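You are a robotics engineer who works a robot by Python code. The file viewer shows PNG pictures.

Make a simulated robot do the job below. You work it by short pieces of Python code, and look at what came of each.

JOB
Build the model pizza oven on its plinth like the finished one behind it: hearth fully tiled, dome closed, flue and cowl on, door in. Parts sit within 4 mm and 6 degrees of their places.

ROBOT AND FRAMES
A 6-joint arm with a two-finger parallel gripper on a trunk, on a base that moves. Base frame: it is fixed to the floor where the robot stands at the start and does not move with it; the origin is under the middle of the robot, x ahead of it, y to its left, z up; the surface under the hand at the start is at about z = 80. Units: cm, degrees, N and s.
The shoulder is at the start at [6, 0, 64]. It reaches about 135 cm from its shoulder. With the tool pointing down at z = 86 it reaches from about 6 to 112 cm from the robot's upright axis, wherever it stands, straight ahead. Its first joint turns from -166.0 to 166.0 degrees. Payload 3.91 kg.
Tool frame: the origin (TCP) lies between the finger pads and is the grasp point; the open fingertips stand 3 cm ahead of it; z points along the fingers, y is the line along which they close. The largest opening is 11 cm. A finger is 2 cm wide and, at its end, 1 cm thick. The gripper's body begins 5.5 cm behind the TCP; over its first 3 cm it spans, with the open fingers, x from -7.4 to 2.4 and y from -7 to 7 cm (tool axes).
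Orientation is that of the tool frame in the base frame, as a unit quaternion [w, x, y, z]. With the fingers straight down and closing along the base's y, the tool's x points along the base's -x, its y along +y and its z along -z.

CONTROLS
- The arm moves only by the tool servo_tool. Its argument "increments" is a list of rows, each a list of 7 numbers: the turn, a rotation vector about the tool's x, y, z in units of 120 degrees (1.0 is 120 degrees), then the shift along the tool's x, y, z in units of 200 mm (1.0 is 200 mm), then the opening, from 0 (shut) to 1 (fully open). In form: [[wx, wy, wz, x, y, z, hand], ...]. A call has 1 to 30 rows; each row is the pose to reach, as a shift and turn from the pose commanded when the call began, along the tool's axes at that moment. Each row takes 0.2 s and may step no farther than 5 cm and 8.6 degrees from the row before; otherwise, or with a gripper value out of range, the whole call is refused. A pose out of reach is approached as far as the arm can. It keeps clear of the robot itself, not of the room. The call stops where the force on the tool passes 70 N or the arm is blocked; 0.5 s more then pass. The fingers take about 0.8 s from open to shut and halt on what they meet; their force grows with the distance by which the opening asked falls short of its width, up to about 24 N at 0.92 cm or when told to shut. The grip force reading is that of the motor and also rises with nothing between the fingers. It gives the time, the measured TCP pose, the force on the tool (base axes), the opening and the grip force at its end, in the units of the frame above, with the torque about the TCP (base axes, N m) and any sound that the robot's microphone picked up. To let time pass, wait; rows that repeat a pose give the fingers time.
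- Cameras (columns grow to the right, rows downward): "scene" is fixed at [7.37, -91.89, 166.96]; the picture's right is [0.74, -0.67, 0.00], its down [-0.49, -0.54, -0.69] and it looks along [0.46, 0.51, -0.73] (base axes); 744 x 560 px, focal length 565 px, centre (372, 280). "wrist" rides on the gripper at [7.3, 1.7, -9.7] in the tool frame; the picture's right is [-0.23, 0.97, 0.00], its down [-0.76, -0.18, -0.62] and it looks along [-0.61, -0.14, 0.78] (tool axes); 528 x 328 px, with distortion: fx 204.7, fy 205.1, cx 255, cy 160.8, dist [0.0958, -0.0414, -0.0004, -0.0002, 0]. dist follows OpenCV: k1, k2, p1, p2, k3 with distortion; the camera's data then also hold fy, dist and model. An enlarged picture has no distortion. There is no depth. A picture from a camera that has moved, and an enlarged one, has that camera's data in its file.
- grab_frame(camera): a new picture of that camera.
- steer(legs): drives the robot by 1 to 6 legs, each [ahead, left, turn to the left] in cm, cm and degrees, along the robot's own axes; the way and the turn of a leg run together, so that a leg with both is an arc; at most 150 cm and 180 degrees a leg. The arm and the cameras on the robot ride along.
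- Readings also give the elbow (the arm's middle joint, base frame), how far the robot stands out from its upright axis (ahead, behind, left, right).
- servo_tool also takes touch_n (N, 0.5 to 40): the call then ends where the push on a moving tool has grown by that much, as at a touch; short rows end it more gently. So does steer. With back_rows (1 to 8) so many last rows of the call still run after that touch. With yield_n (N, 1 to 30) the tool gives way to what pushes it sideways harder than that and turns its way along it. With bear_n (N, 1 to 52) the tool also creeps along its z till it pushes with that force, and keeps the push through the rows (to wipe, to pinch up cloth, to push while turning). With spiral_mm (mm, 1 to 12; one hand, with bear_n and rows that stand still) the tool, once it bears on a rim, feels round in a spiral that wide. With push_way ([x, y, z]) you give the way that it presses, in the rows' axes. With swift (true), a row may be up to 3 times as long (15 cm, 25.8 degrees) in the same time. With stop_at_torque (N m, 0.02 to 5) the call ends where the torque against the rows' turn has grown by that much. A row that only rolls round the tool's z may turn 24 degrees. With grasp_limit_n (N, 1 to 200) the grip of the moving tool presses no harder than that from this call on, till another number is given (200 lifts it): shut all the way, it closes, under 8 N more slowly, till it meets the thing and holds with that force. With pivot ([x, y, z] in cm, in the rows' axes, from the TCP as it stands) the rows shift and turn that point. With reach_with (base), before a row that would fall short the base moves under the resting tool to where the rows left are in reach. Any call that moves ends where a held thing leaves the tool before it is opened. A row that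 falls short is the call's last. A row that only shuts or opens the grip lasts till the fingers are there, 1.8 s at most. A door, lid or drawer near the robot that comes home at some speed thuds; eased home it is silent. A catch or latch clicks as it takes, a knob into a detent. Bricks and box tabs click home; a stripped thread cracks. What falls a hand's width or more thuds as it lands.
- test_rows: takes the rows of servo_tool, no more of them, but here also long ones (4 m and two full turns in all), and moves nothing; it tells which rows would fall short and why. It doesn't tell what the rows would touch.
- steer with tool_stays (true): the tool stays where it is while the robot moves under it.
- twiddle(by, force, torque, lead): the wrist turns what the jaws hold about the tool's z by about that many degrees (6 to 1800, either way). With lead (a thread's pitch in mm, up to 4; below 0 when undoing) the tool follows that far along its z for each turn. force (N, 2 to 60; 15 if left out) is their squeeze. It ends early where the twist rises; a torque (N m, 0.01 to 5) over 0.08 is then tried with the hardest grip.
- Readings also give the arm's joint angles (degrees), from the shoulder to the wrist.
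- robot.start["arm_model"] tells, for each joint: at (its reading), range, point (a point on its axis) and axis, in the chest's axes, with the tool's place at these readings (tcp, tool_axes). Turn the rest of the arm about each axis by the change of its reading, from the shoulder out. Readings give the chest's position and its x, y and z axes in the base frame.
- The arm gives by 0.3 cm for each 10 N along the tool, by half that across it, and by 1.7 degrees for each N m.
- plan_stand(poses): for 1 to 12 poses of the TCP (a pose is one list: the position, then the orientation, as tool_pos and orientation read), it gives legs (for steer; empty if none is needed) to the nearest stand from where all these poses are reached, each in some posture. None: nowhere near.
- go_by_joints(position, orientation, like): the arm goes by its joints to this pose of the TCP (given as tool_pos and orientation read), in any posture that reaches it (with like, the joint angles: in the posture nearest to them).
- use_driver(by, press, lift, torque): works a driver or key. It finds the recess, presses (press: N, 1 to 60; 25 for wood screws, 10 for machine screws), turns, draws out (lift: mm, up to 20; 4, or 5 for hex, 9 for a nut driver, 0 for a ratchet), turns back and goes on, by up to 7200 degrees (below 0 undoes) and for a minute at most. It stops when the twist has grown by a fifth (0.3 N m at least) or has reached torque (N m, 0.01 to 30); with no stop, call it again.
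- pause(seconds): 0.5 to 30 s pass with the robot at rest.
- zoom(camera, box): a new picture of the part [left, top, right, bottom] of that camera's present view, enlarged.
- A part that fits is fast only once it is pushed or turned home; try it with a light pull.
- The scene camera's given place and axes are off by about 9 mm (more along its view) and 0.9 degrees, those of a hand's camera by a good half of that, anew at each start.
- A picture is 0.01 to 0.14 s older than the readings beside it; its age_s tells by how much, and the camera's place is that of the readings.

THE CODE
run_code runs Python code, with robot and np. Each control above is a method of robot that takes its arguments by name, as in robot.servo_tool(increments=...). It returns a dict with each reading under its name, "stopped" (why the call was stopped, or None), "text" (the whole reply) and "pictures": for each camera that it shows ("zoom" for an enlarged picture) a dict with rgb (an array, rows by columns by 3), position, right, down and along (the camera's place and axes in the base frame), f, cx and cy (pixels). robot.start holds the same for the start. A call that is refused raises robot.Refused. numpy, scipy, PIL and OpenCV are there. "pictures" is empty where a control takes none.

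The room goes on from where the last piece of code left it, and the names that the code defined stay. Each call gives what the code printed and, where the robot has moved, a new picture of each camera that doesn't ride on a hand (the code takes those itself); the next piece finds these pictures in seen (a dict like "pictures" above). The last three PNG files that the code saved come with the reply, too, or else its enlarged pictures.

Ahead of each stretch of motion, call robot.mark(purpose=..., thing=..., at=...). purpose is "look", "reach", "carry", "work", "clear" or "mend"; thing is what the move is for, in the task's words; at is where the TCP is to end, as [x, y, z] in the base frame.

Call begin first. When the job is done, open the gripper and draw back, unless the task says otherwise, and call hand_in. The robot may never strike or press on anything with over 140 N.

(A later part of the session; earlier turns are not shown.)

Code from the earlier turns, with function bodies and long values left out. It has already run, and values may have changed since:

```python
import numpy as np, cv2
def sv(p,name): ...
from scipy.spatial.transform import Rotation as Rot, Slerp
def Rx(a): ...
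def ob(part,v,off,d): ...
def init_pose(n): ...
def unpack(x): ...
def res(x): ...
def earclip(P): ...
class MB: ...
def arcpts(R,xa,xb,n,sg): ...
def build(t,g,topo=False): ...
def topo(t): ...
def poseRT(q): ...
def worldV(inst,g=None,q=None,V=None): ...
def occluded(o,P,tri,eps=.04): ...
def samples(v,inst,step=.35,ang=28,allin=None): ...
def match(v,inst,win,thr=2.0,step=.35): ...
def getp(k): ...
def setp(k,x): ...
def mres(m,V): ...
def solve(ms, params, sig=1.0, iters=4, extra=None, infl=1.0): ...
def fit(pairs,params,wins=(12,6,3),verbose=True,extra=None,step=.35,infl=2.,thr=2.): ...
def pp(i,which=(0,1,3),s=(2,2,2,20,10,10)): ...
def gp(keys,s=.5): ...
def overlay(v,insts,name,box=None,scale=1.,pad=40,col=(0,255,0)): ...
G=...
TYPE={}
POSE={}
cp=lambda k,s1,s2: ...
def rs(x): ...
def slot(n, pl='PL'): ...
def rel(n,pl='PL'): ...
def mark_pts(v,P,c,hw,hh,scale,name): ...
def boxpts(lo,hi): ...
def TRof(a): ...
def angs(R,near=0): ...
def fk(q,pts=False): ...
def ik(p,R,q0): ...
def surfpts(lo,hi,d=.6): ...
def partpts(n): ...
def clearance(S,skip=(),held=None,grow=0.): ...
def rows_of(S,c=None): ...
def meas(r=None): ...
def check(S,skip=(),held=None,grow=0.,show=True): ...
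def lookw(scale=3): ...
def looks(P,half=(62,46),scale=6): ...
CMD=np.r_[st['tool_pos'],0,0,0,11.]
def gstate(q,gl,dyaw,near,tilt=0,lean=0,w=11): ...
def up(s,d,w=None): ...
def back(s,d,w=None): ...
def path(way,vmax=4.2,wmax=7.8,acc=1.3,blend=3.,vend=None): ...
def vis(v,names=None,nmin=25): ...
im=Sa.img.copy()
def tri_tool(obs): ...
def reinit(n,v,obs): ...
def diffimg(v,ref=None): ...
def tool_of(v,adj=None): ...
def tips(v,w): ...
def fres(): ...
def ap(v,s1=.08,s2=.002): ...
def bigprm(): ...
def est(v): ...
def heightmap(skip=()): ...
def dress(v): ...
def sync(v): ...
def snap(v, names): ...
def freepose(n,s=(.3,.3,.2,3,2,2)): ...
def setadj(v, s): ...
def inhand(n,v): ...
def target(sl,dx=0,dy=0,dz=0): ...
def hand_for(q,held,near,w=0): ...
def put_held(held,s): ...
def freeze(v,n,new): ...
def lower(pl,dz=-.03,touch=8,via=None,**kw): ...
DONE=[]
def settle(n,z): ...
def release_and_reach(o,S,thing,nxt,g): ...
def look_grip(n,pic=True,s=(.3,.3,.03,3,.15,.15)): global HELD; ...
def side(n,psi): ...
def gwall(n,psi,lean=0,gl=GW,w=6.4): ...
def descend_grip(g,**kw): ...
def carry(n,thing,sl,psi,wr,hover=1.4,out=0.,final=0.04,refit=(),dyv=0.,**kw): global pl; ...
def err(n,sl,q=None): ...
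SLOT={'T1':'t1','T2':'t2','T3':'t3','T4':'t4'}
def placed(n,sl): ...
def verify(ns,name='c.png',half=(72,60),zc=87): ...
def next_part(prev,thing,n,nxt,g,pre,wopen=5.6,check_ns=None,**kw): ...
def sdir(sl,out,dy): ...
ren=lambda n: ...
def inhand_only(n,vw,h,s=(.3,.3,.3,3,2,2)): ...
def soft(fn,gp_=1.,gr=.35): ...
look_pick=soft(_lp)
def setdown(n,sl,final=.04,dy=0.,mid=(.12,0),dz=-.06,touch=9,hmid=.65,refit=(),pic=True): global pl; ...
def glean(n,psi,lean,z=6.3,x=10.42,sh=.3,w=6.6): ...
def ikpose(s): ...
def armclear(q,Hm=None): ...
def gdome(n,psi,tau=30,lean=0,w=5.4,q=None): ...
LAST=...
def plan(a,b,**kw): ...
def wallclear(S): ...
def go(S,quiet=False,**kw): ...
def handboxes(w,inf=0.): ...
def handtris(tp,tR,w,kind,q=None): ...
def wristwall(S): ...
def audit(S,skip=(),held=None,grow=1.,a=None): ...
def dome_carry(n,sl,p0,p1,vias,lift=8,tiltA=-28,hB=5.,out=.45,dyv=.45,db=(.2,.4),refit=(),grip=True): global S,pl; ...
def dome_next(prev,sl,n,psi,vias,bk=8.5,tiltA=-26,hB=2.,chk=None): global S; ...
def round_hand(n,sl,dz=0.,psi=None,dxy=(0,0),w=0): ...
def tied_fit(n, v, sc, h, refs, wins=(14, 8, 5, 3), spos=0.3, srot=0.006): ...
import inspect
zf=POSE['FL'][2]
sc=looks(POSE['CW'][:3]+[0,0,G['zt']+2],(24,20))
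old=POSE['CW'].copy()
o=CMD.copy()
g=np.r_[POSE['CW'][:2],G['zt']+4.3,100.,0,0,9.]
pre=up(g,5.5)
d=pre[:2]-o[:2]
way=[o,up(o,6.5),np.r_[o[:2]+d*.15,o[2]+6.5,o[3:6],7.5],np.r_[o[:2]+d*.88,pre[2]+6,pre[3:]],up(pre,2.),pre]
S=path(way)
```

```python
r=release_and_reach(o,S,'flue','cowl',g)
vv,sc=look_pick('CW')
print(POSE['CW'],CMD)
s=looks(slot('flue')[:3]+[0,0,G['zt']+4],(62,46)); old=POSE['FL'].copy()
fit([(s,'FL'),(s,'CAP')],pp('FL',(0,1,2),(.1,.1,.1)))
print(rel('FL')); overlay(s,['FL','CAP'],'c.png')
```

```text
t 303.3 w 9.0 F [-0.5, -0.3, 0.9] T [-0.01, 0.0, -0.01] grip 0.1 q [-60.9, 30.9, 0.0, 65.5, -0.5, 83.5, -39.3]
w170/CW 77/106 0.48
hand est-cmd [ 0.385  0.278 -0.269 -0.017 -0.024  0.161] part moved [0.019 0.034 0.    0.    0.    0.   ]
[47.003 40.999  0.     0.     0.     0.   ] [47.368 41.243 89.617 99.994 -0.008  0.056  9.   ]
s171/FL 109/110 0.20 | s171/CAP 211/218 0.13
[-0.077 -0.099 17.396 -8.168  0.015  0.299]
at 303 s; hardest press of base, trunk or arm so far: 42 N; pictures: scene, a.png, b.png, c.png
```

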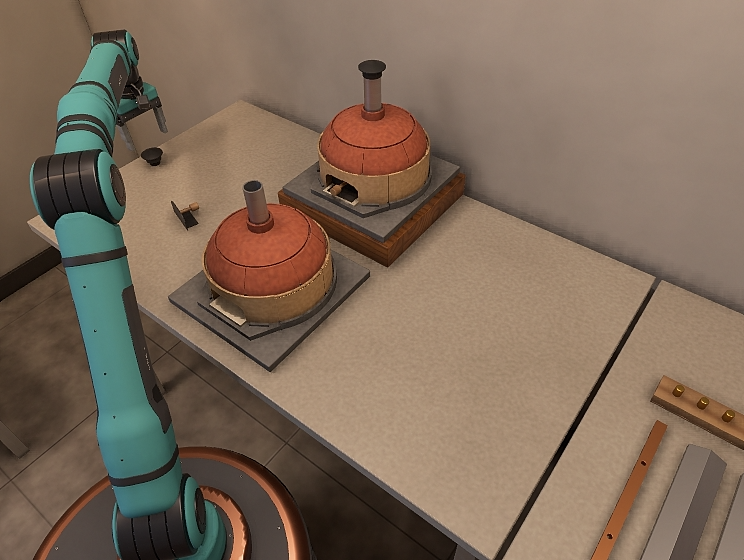

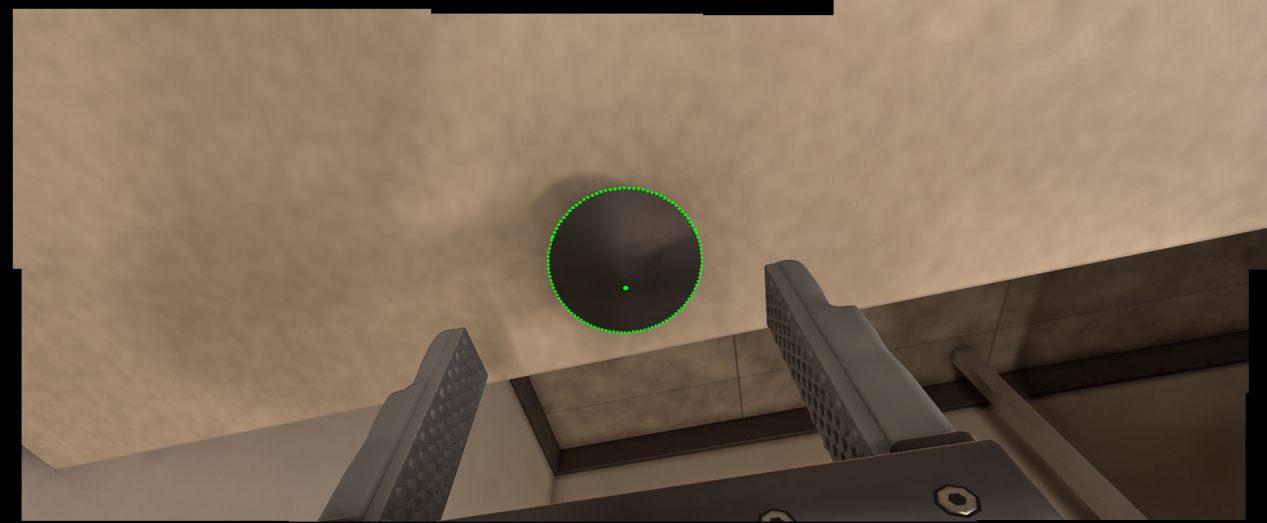

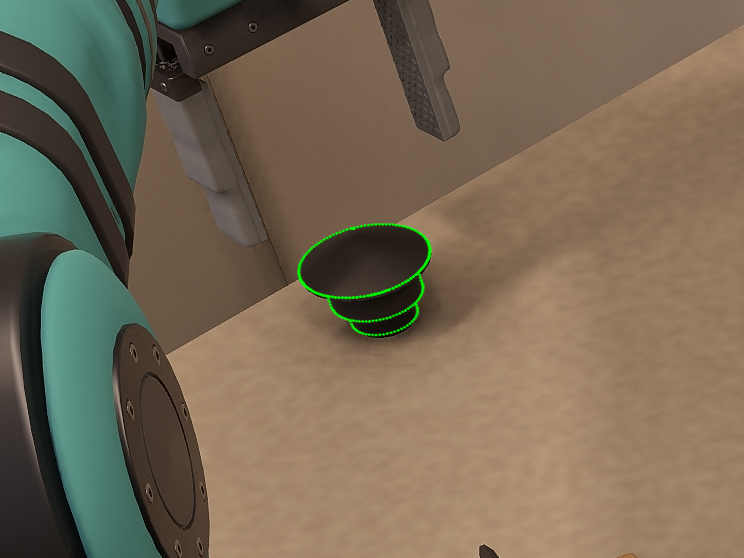

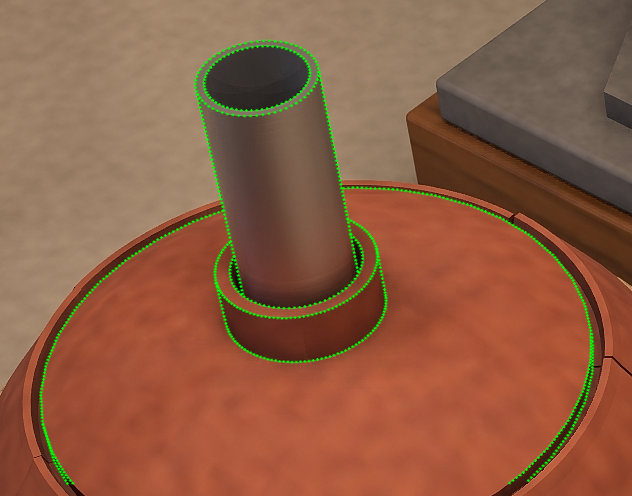

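```python
def gam(img,box,f=4,g=.5):
    im=img[box[1]:box[3],box[0]:box[2]].astype(float)
    return cv2.resize(np.clip(255*(im/255)**g*1.1,0,255).astype(np.uint8),None,fx=f,fy=f,interpolation=cv2.INTER_CUBIC)
A=gam(sc.img,[280,200,450,360],5)
sm=looks(POSE['mcowl'][:3]+[0,0,G['zt']+2],(62,46))
B=gam(sm.img,[260,190,490,390],4)
sv(np.concatenate([A,B[:800]],1),'a.png')
sv(gam(vv.img,[640,190,930,450],4),'b.png')
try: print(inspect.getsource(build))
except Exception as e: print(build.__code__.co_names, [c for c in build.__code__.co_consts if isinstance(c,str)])
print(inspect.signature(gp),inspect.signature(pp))
```

```text
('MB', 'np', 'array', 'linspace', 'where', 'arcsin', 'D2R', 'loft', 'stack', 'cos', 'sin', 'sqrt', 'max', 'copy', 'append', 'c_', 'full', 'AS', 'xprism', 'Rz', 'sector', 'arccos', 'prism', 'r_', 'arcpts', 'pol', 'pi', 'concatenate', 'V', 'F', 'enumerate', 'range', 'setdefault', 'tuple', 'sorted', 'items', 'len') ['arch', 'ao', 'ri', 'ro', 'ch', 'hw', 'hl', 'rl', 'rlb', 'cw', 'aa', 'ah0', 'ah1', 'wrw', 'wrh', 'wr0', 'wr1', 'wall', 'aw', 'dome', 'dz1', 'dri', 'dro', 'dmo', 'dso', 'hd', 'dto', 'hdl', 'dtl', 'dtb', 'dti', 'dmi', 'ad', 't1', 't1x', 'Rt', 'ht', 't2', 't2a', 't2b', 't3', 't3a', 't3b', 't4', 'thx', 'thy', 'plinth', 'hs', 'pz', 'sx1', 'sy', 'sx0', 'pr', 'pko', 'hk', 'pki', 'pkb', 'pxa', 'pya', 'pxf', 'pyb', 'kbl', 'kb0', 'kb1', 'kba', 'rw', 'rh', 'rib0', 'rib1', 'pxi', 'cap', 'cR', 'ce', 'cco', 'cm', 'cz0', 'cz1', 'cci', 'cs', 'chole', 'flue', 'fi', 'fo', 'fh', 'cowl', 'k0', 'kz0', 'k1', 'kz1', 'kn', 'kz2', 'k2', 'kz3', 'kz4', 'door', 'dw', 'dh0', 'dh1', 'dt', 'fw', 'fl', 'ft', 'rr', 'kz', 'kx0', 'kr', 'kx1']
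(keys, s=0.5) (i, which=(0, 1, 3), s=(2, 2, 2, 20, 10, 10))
at 303 s; hardest press of base, trunk or arm so far: 42 N; pictures: a.png, b.png
```

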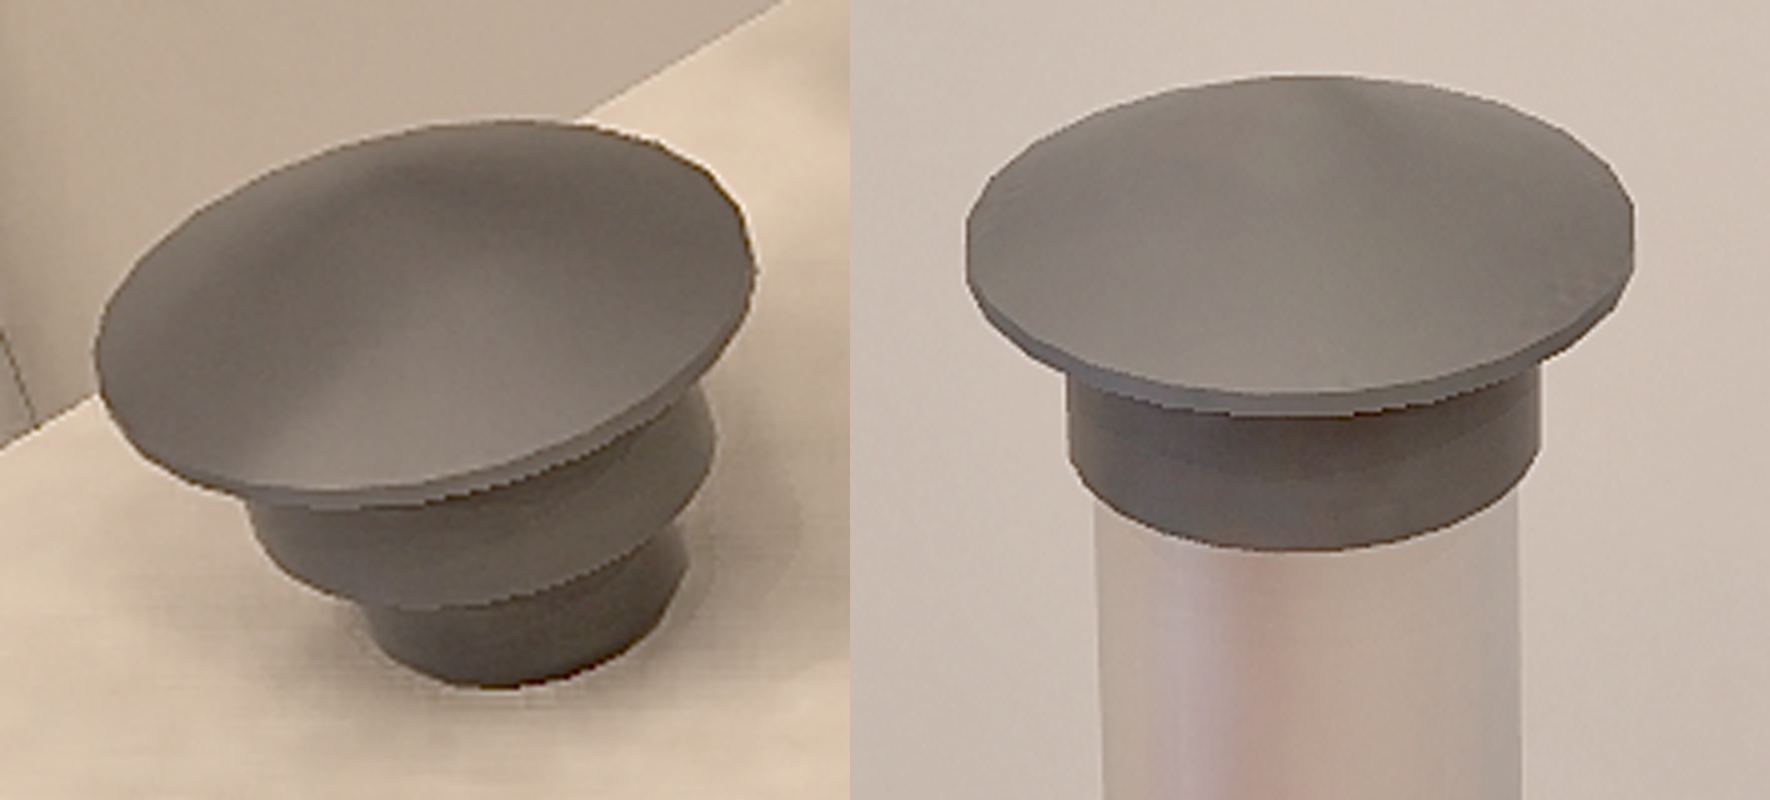

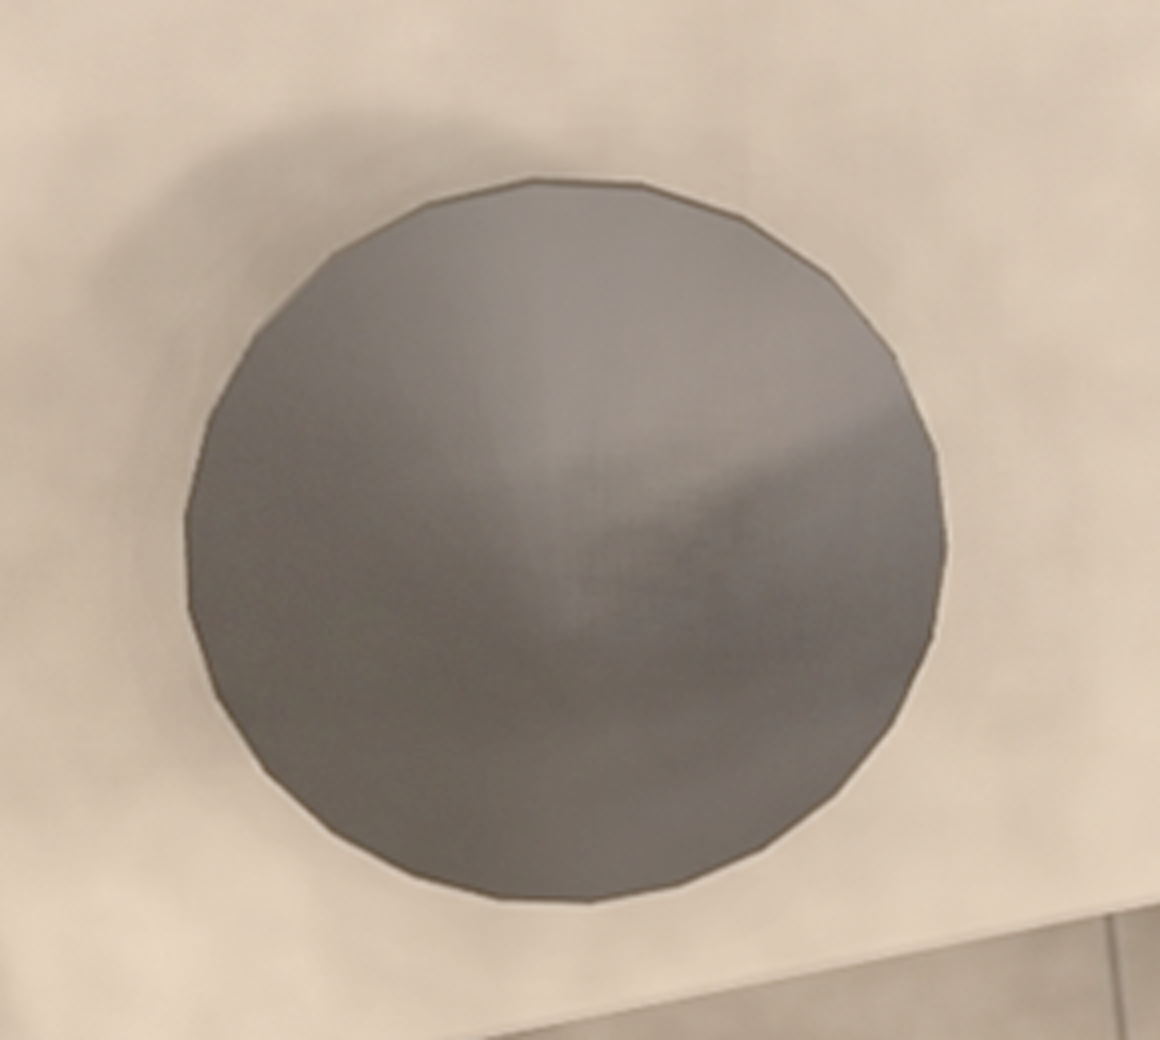

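```python
G.update(k0=1.36,kz0=1.2,k1=1.98,kz1=2.3,kz2=2.8,kz3=3.0,kz4=4.1)
POSE['mcowl'][2]=POSE['mflue'][2]+G['fh']-G['kz0']+.1
fit([(sc,'CW'),(sm,'mcowl'),(vv,'CW')],gp(['k0','kz0','k1','kz2','k2','kz3'],.2)+pp('CW',(0,1),(.3,.3,.3))+pp('mcowl',(0,1,2),(.2,.2,.3))+[(('a',vv,i),None,.4 if i<3 else .002) for i in range(6)],wins=(5,3,2))
print({k:round(float(G[k]),3) for k in G if k[0]=='k'})
print(POSE['CW'],est(vv),vv.cmd, rel('mcowl','mPL'))
overlay(sc,['CW'],'a.png',box=[280,200,450,360],scale=5)
overlay(sm,['mcowl','mflue'],'b.png',box=[260,190,490,390],scale=4)
overlay(vv,['CW'],'c.png',box=[640,190,930,450],scale=3)
```

```text
Traceback (most recent call last):
  File "code120", line 3, in <module>
    fit([(sc,'CW'),(sm,'mcowl'),(vv,'CW')],gp(['k0','kz0','k1','kz2','k2','kz3'],.2)+pp('CW',(0,1),(.3,.3,.3))+pp('mcowl',(0,1,2),(.2,.2,.3))+[(('a',vv,i),None,.4 if i<3 else .002) for i in range(6)],wins=(5,3,2))
                                           ~~^^^^^^^^^^^^^^^^^^^^^^^^^^^^^^^^^^^^^^^
AttributeError: 'list' object has no attribute 'split'
at 303 s; hardest press of base, trunk or arm so far: 42 N; pictures: none, as the robot has not moved
```

```python
fit([(sc,'CW'),(sm,'mcowl'),(vv,'CW')],gp('k0 kz0 k1 kz2 k2 kz3',.2)+pp('CW',(0,1),(.3,.3,.3))+pp('mcowl',(0,1,2),(.2,.2,.3))+[(('a',vv,i),None,.4 if i<3 else .002) for i in range(6)],wins=(5,3,2))
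print({k:round(float(G[k]),3) for k in G if k[0]=='k'})
print(POSE['CW'],est(vv),vv.cmd, rel('mcowl','mPL'))
overlay(sc,['CW'],'a.png',box=[280,200,450,360],scale=5)
overlay(sm,['mcowl','mflue'],'b.png',box=[260,190,490,390],scale=4)
overlay(vv,['CW'],'c.png',box=[640,190,930,450],scale=3)
```

```text
s169/CW 109/146 0.11 | s172/mcowl 107/136 0.11 | w170/CW 72/106 0.26
{'kbl': 1.886, 'kb0': 12.513, 'kb1': 13.027, 'kba': 146.674, 'k0': 1.414, 'kz0': 1.128, 'k1': 1.983, 'kz1': 2.3, 'kn': 1.2, 'kz2': 2.733, 'k2': 2.788, 'kz3': 2.926, 'kz4': 4.1, 'kz': 2.367, 'kr': 0.88, 'kx0': 3.001, 'kx1': 4.734}
[46.987 40.945  0.     0.     0.     0.   ] [47.352 41.14  89.706 99.985 -0.021  0.178] [ 46.984  40.965  89.886 100.      0.      0.      9.   ] [ 0.067  0.055 25.251  0.     0.     0.   ]
at 303 s; hardest press of base, trunk or arm so far: 42 N; pictures: a.png, b.png, c.png
```

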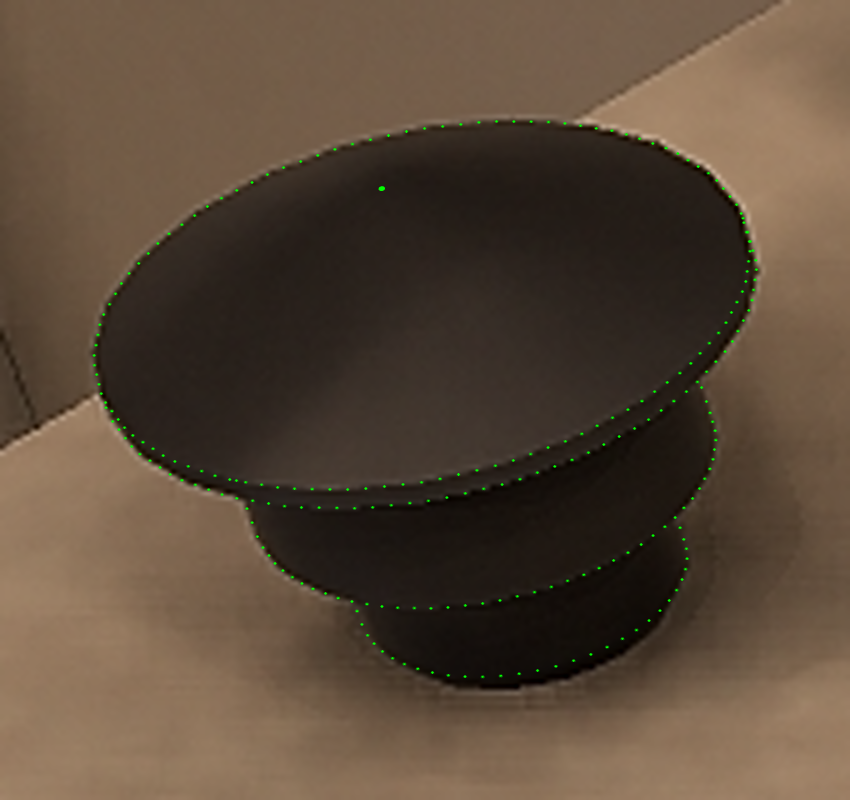

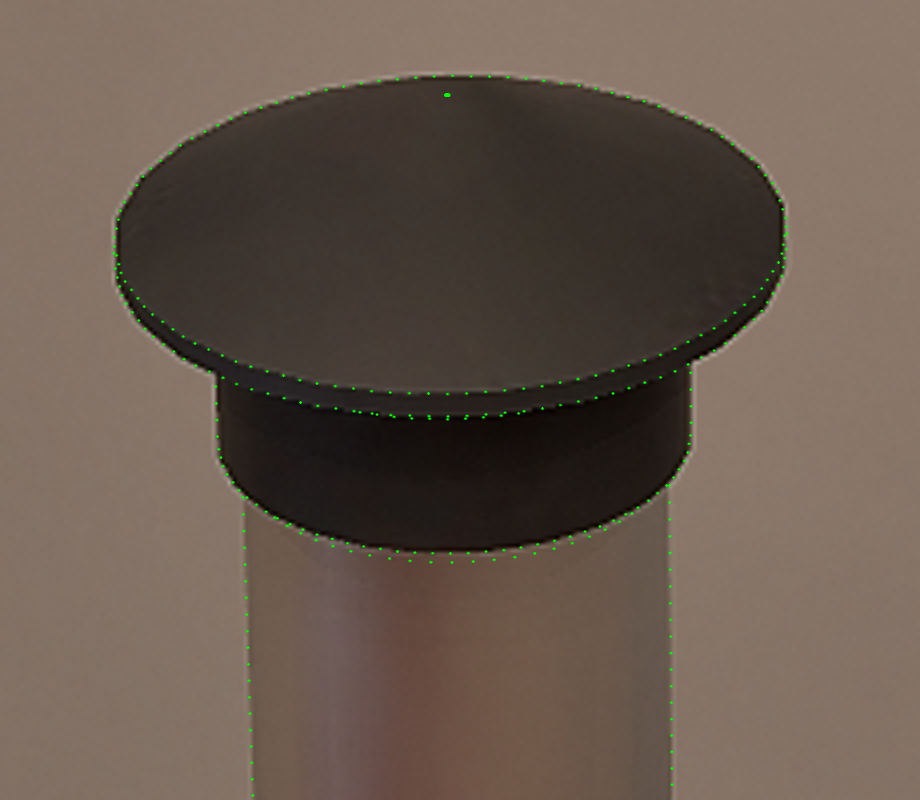

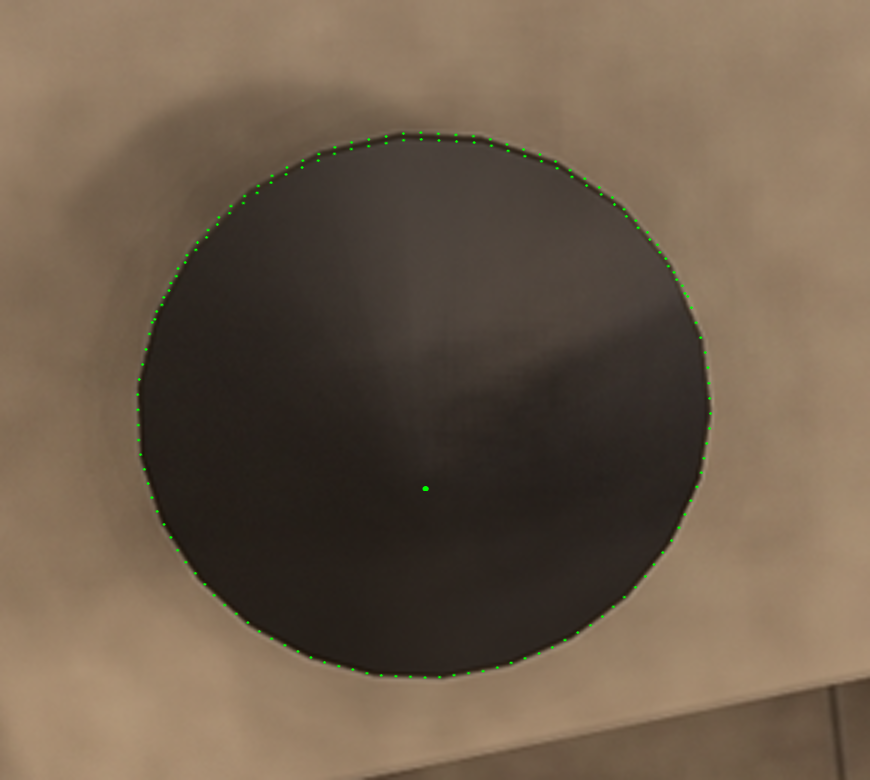

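```python
dz=.15
for k in('kz0','kz1','kz2','kz3'): G[k]+=dz
P=POSE['CW'][:3]+[0,0,G['zt']+2]; u=sc.p0-P; u/=u[2]
POSE['CW'][:2]+=u[:2]*dz; POSE['mcowl'][2]-=dz
fit([(sc,'CW'),(sm,'mcowl'),(vv,'CW')],gp('k0 kz0 k1 kz2 k2 kz3',.2)+pp('CW',(0,1),(.3,.3,.3))+pp('mcowl',(0,1,2),(.2,.2,.3))+[(('a',vv,i),None,.4 if i<3 else .002) for i in range(6)],wins=(6,4,3,2))
print({k:round(float(G[k]),3) for k in G if k[0]=='k'})
print(POSE['CW'],est(vv),vv.cmd, rel('mcowl','mPL'), LAST['tool_pos'] if isinstance(LAST,dict) else '')
overlay(sc,['CW'],'a.png',box=[280,200,450,360],scale=5)
```

```text
s169/CW 112/146 0.10 | s172/mcowl 106/135 0.11 | w170/CW 74/108 0.28
{'kbl': 1.886, 'kb0': 12.513, 'kb1': 13.027, 'kba': 146.674, 'k0': 1.36, 'kz0': 1.273, 'k1': 1.983, 'kz1': 2.45, 'kn': 1.2, 'kz2': 2.877, 'k2': 2.787, 'kz3': 3.07, 'kz4': 4.1, 'kz': 2.367, 'kr': 0.88, 'kx0': 3.001, 'kx1': 4.734}
[46.92  40.721  0.     0.     0.     0.   ] [47.285 40.923 89.841 99.986 -0.015  0.2  ] [ 46.984  40.965  89.886 100.      0.      0.      9.   ] [ 0.076  0.063 25.1    0.     0.     0.   ] [47.42, 41.1, 89.87]
at 303 s; hardest press of base, trunk or arm so far: 42 N; pictures: a.png
```

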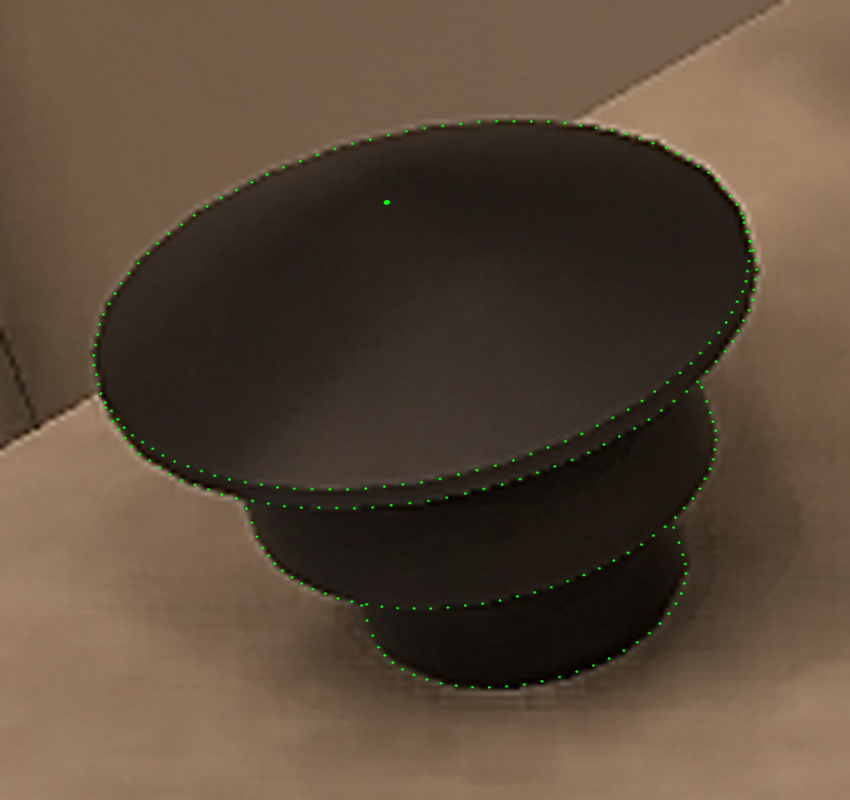

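```python
G['cs']=2.8; POSE['mflue'][2]+=.133
CMD[:3]=est(vv)[:3]; CMD[3:6]=vv.cmd[3:6]
g=np.r_[POSE['CW'][:2],G['zt']+4.3,100.,0,0,8.5]
S=path([CMD,np.r_[g[:2],g[2]+2.5,g[3:]],g],vmax=2.2,acc=.8,vend=.5,blend=1.); c=g.copy(); c[6]=0
r=go(np.r_[S,[c]])
v=lookw(3); setadj(v,CMD); sc=looks(worldV('CW').mean(0)); old=POSE['CW'].copy()
fit([(v,'CW'),(sc,'CW')],freepose('CW',(.3,.3,.03,.01,1,1))+[(('a',v,i),None,.1 if i<3 else .002) for i in range(6)],wins=(10,6,3,2))
HELD=inhand('CW',v); print(POSE['CW']-old, est(v)-CMD[:6], HELD)
overlay(v,['CW'],'a.png',box=[500,200,1100,654],scale=2); overlay(sc,['CW'],'b.png',box=[260,160,470,380],scale=4)
```

```text
t 305.9 w 5.47 F [1.1, 0.6, 0.0] T [0.01, 0.01, 0.0] grip 24.1 q [-60.9, 30.9, 0.0, 71.3, -0.6, 77.6, -39.2]
w173/CW 63/95 0.28 | s174/CW 79/114 0.12
[ 0.085  0.057 -0.006 -0.    -0.04   0.08 ] [ 0.122 -0.075  0.019 -0.016 -0.034  0.033] ('CW', array([[ 0.173, -0.985,  0.   ],
       [-0.985, -0.173, -0.002],
       [ 0.002,  0.   , -1.   ]]), array([-0.14 ,  0.016,  4.325]))
at 306 s; hardest press of base, trunk or arm so far: 42 N; pictures: scene, a.png, b.png
```

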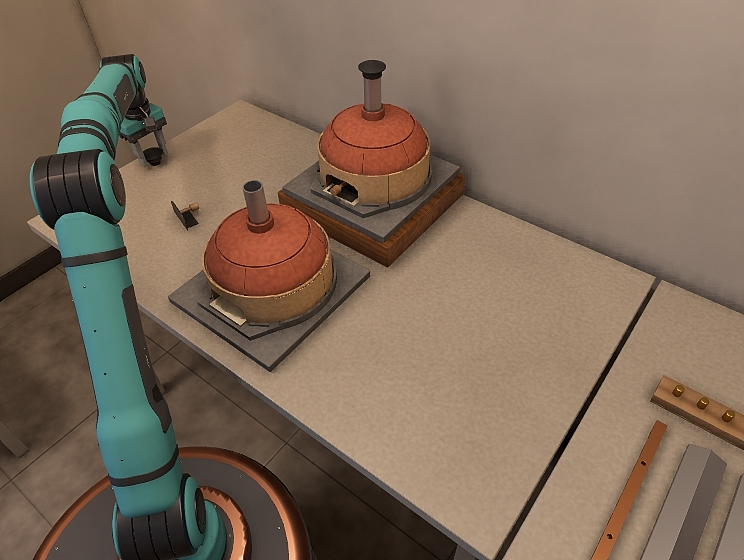

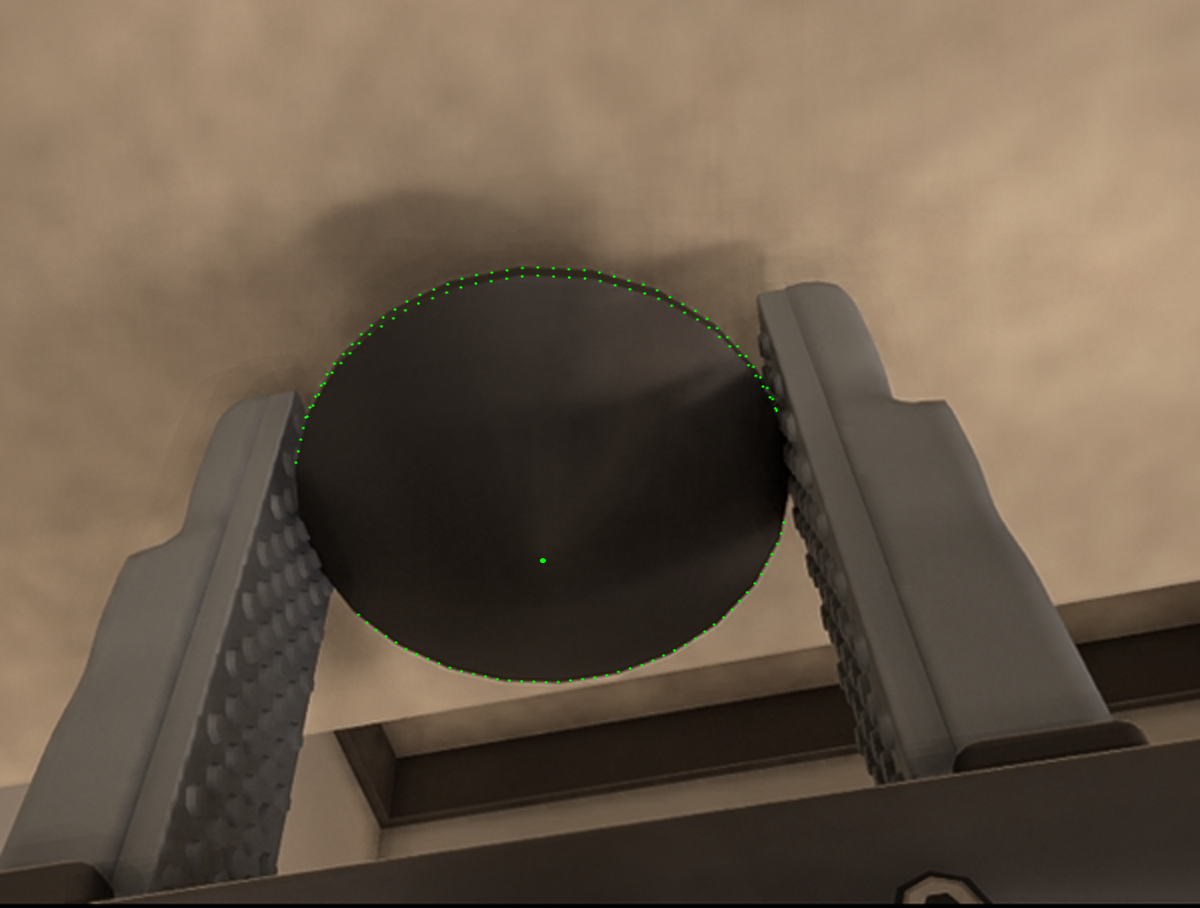

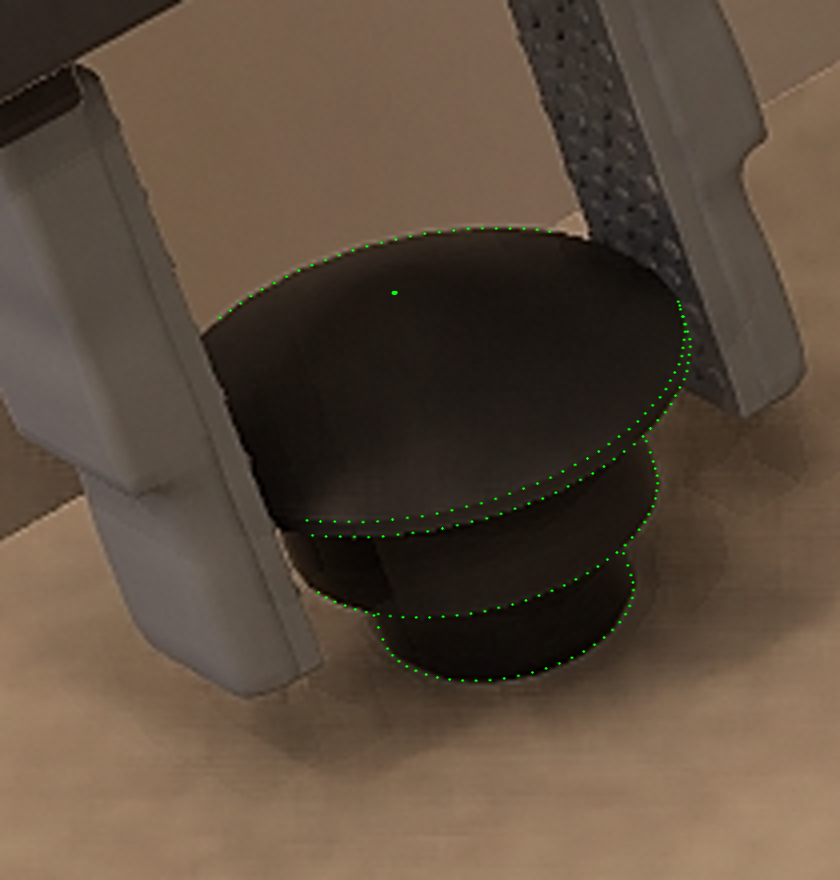

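```python
def top(n,h):
    R,p=poseRT(POSE[n]); return p+R@[0,0,h]
print(POSE['FL'],top('FL',G['fh']))
dxy=top('FL',G['fh'])[:2]-slot('cowl')[:2]
pl=round_hand('CW','cowl',dxy=dxy); print(pl)
a=CMD.copy(); hov=up(pl,G['kz0']+.9)
d=hov[:2]-a[:2]
way=[a,up(a,4.),np.r_[a[:2]+d*.15,a[2]+10,a[3:]],np.r_[a[:2]+d*.78,hov[2]+2.5,hov[3:]],up(hov,2.5),hov]
S=path(way,vend=.6)
print(S.round(1))
ok,c=audit(S,skip=('CW',),held=HELD,a=a)
if ok:
    robot.mark(purpose='carry',thing='cowl',at=pl[:3].round(1).tolist())
    r=go(S)
    v=lookw(3); setadj(v,CMD); s=looks(slot('cowl')[:3]+[0,0,G['zt']],(62,46))
    put_held(HELD,CMD)
    refs=[k for k in vis(v) if k[0]!='m' and k not in('CW','DR')]; print(refs)
    tied_fit('CW',v,s,HELD,refs)
    print(rel('CW'), est(v)-v.cmd[:6], slot('cowl'), POSE['CW'][:3]-top('FL',G['fh']))
    overlay(v,refs+['CW'],'a.png',box=[0,0,1584,654],scale=.8)
    overlay(s,['CW','FL'],'b.png',scale=2)
```

```text
[ 44.167 -17.676  17.396   2.39    0.015   0.299] [ 44.214 -17.678  26.392]
[ 44.245 -17.814 109.519 100.     -0.12    0.007   0.   ]
[[ 46.9  40.7  85.2 100.    0.    0.    0. ]
 [ 46.9  40.5  87.2 100.    0.    0.    0. ]
 [ 46.8  38.6  89.8 100.    0.    0.    0. ]
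 [ 46.7  35.2  92.1 100.    0.    0.    0. ]
 [ 46.5  31.8  94.4 100.   -0.    0.    0. ]
 [ 46.3  28.2  96.4 100.   -0.    0.    0. ]
 [ 46.2  24.6  98.3 100.   -0.    0.    0. ]
 [ 46.   20.9 100.3 100.   -0.    0.    0. ]
 [ 45.9  17.3 102.2 100.   -0.    0.    0. ]
 [ 45.7  13.7 104.2 100.   -0.1   0.    0. ]
 [ 45.5  10.1 106.1 100.   -0.1   0.    0. ]
 [ 45.4   6.5 108.1 100.   -0.1   0.    0. ]
 [ 45.2   2.8 110.  100.   -0.1   0.    0. ]
 [ 45.   -0.8 112.  100.   -0.1   0.    0. ]
 [ 44.9  -4.5 113.7 100.   -0.1   0.    0. ]
 [ 44.7  -8.3 114.2 100.   -0.1   0.    0. ]
 [ 44.5 -11.6 114.2 100.   -0.1   0.    0. ]
 [ 44.4 -14.3 114.2 100.   -0.1   0.    0. ]
 [ 44.3 -16.4 114.  100.   -0.1   0.    0. ]
 [ 44.3 -17.6 113.  100.   -0.1   0.    0. ]
 [ 44.2 -17.8 112.1 100.   -0.1   0.    0. ]
 [ 44.2 -17.8 111.7 100.   -0.1   0.    0. ]]
22 rows; every row is in reach ; j5 max 97, j6 -76..-40, elbow min 69, arm clear 9.1, wrist-wall 29.3
   clearance [0.8, 2.8, 5.4, 7.7, 10.0, 12.0, 13.9, 15.9, 14.7, 16.5, 21.4, 23.7, 21.8, 23.0, 14.7, 13.2, 12.4, 3.4, 3.2, 2.2, 1.3, 0.9]
t 311.6 w 5.47 F [-0.8, 0.6, -0.3] T [0.01, -0.03, 0.03] grip 23.9 q [-25.5, -13.0, 0.0, 97.7, -0.5, 95.0, -74.7]
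['AR', 'D2', 'D3', 'D4', 'D5', 'D6', 'D7', 'W1', 'W3', 'FL', 'CAP']
w175/AR 104/104 0.56 | w175/D2 53/56 0.57 | w175/D3 106/121 0.67 | w175/D4 119/124 0.16 | w175/D5 32/36 0.45 | w175/D6 31/35 0.19 | w175/D7 38/39 0.19 | w175/W1 61/64 0.58 | w175/W3 41/41 0.30 | w175/FL 70/73 0.40 | w175/CAP 156/172 0.26 | w175/CW 62/94 0.33 | s176/CW 69/104 0.28
[ -0.318  -0.059  27.378 -10.878  -0.326  -0.196] [-0.304  0.024  0.099 -0.335 -0.132  0.374] [ 44.225 -17.564  25.108  10.559   0.      0.   ] [-0.291 -0.003  0.987]
at 312 s; hardest press of base, trunk or arm so far: 42 N; pictures: scene, a.png, b.png
```

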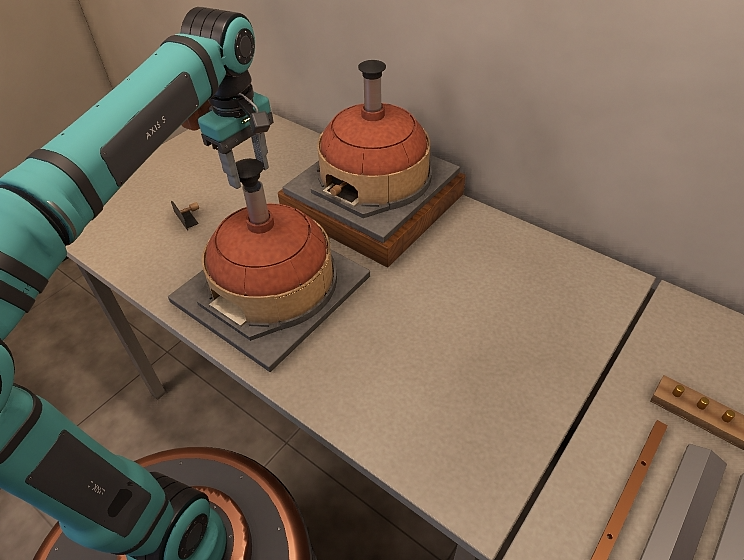

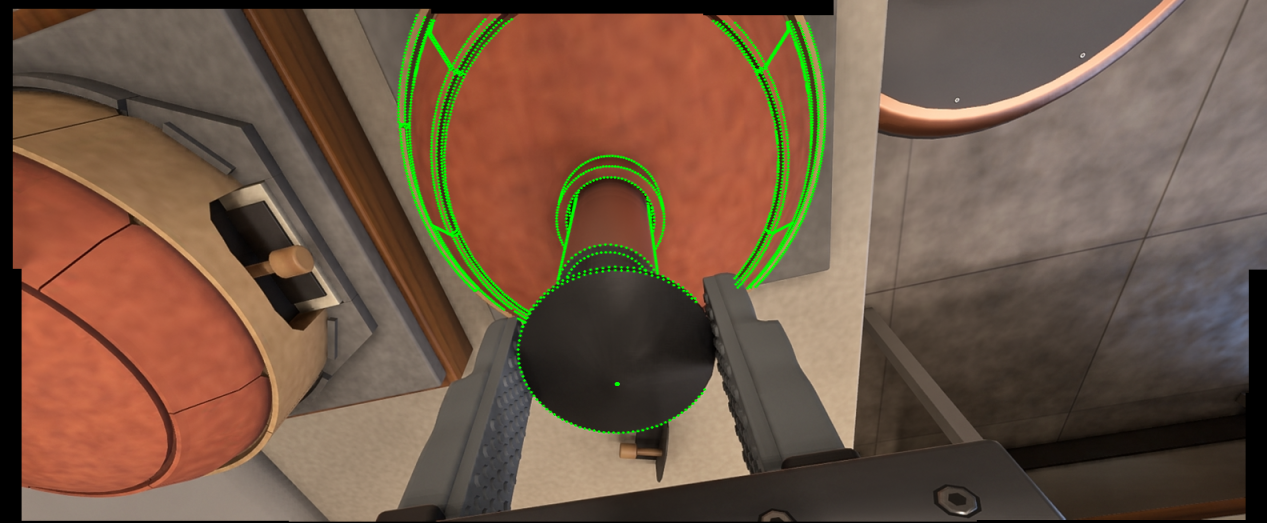

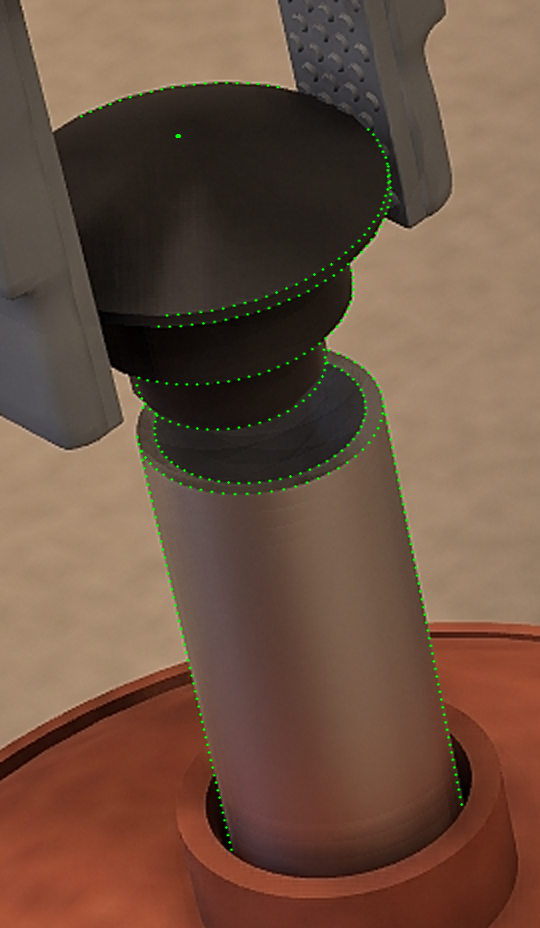

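```python
def cowlfit(v,s):
    # cowl against flue top, both free, from both cameras
    refs=[k for k in vis(v) if k[0]!='m' and k not in('CW','DR','AR','W1','D3')]
    def ex():
        tp,tR=tool_of(v); R,p=poseRT(POSE['CW']); return np.r_[(tR.T@(p+[0,0,G['zt']]-tp)-HELD[2])/.04,Rot.from_matrix(tR.T@R@HELD[1].T).as_rotvec()/.005]
    fit([(v,k) for k in refs]+[(v,'CW'),(s,'CW'),(s,'FL'),(s,'CAP')],[(('a',v,i),None,.2 if i<3 else .006) for i in range(6)]+freepose('CW',(1,1,1,5,5,5))+pp('FL',(0,1,4,5),(.05,.05,.05,1,.3,.3)),wins=(4,3,2),extra=ex)
    e=POSE['CW'][:3]-top('FL',G['fh']); print('spigot end - mouth',e,'FL',rel('FL'),'CW',rel('CW')); return e
e=cowlfit(v,s)
print(inhand('CW',v))
overlay(s,['CW','FL'],'b.png',scale=2)
a=CMD.copy(); b=a.copy(); b[:2]-=e[:2]; b[2]-=e[2]-.25
m=b.copy(); m[2]+=.3
S=path([a,m,b],vmax=.4,acc=.25,blend=.15,vend=.1); print(S[:,:3].round(2))
r=go(S,touch_n=3)
v=lookw(3); setadj(v,CMD); s=looks(slot('cowl')[:3]+[0,0,G['zt']],(62,46)); put_held(HELD,CMD)
tied_fit('CW',v,s,HELD,[k for k in vis(v) if k[0]!='m' and k not in('CW','DR')])
e=cowlfit(v,s); overlay(s,['CW','FL'],'b.png',scale=2); overlay(v,['CW','FL','CAP'],'a.png',box=[550,150,1000,600],scale=2)
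```

```text
w175/D2 54/56 0.44 | w175/D4 121/125 0.14 | w175/D5 33/36 0.26 | w175/D6 33/35 0.17 | w175/D7 38/39 0.23 | w175/W3 41/41 0.23 | w175/FL 70/73 0.21 | w175/CAP 158/172 0.21 | w175/CW 62/94 0.28 | s176/CW 71/104 0.22 | s176/FL 87/88 0.06 | s176/CAP 162/164 0.12
spigot end - mouth [-0.29   0.007  0.982] FL [-0.04  -0.102 17.396 -8.168 -0.005  0.031] CW [ -0.319  -0.041  27.374 -10.952  -0.2    -0.168]
('CW', array([[ 0.174, -0.985,  0.003],
       [-0.985, -0.174, -0.002],
       [ 0.003, -0.002, -1.   ]]), array([-0.153,  0.018,  4.336]))
[[ 44.31 -17.82 111.6 ]
 [ 44.47 -17.82 111.36]
 [ 44.53 -17.82 111.15]
 [ 44.53 -17.82 111.01]
 [ 44.53 -17.82 110.96]]
t 312.7 w 5.47 F [-0.6, -0.8, -0.2] T [-0.01, -0.02, 0.01] grip 23.8 q [-25.5, -12.8, 0.0, 98.3, -0.5, 94.2, -74.8]
w177/AR 98/98 0.57 | w177/D2 48/50 0.54 | w177/D3 90/107 0.76 | w177/D4 116/124 0.17 | w177/D5 30/33 0.39 | w177/D6 30/31 0.25 | w177/D7 37/37 0.22 | w177/W1 59/65 0.62 | w177/W3 42/42 0.27 | w177/FL 65/70 0.34 | w177/CAP 157/171 0.22 | w177/CW 60/94 0.34 | s178/CW 73/105 0.25
w177/D2 47/49 0.44 | w177/D4 120/124 0.14 | w177/D5 29/33 0.23 | w177/D6 31/31 0.24 | w177/D7 38/38 0.20 | w177/W3 41/41 0.25 | w177/FL 66/70 0.22 | w177/CAP 157/171 0.19 | w177/CW 59/94 0.32 | s178/CW 70/103 0.21 | s178/FL 75/78 0.11 | s178/CAP 160/162 0.11
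spigot end - mouth [0.037 0.082 0.309] FL [-0.029 -0.091 17.396 -8.168  0.044 -0.015] CW [  0.02   -0.023  26.701 -10.958  -0.257  -0.182]
at 313 s; hardest press of base, trunk or arm so far: 42 N; pictures: scene, b.png, a.png
```

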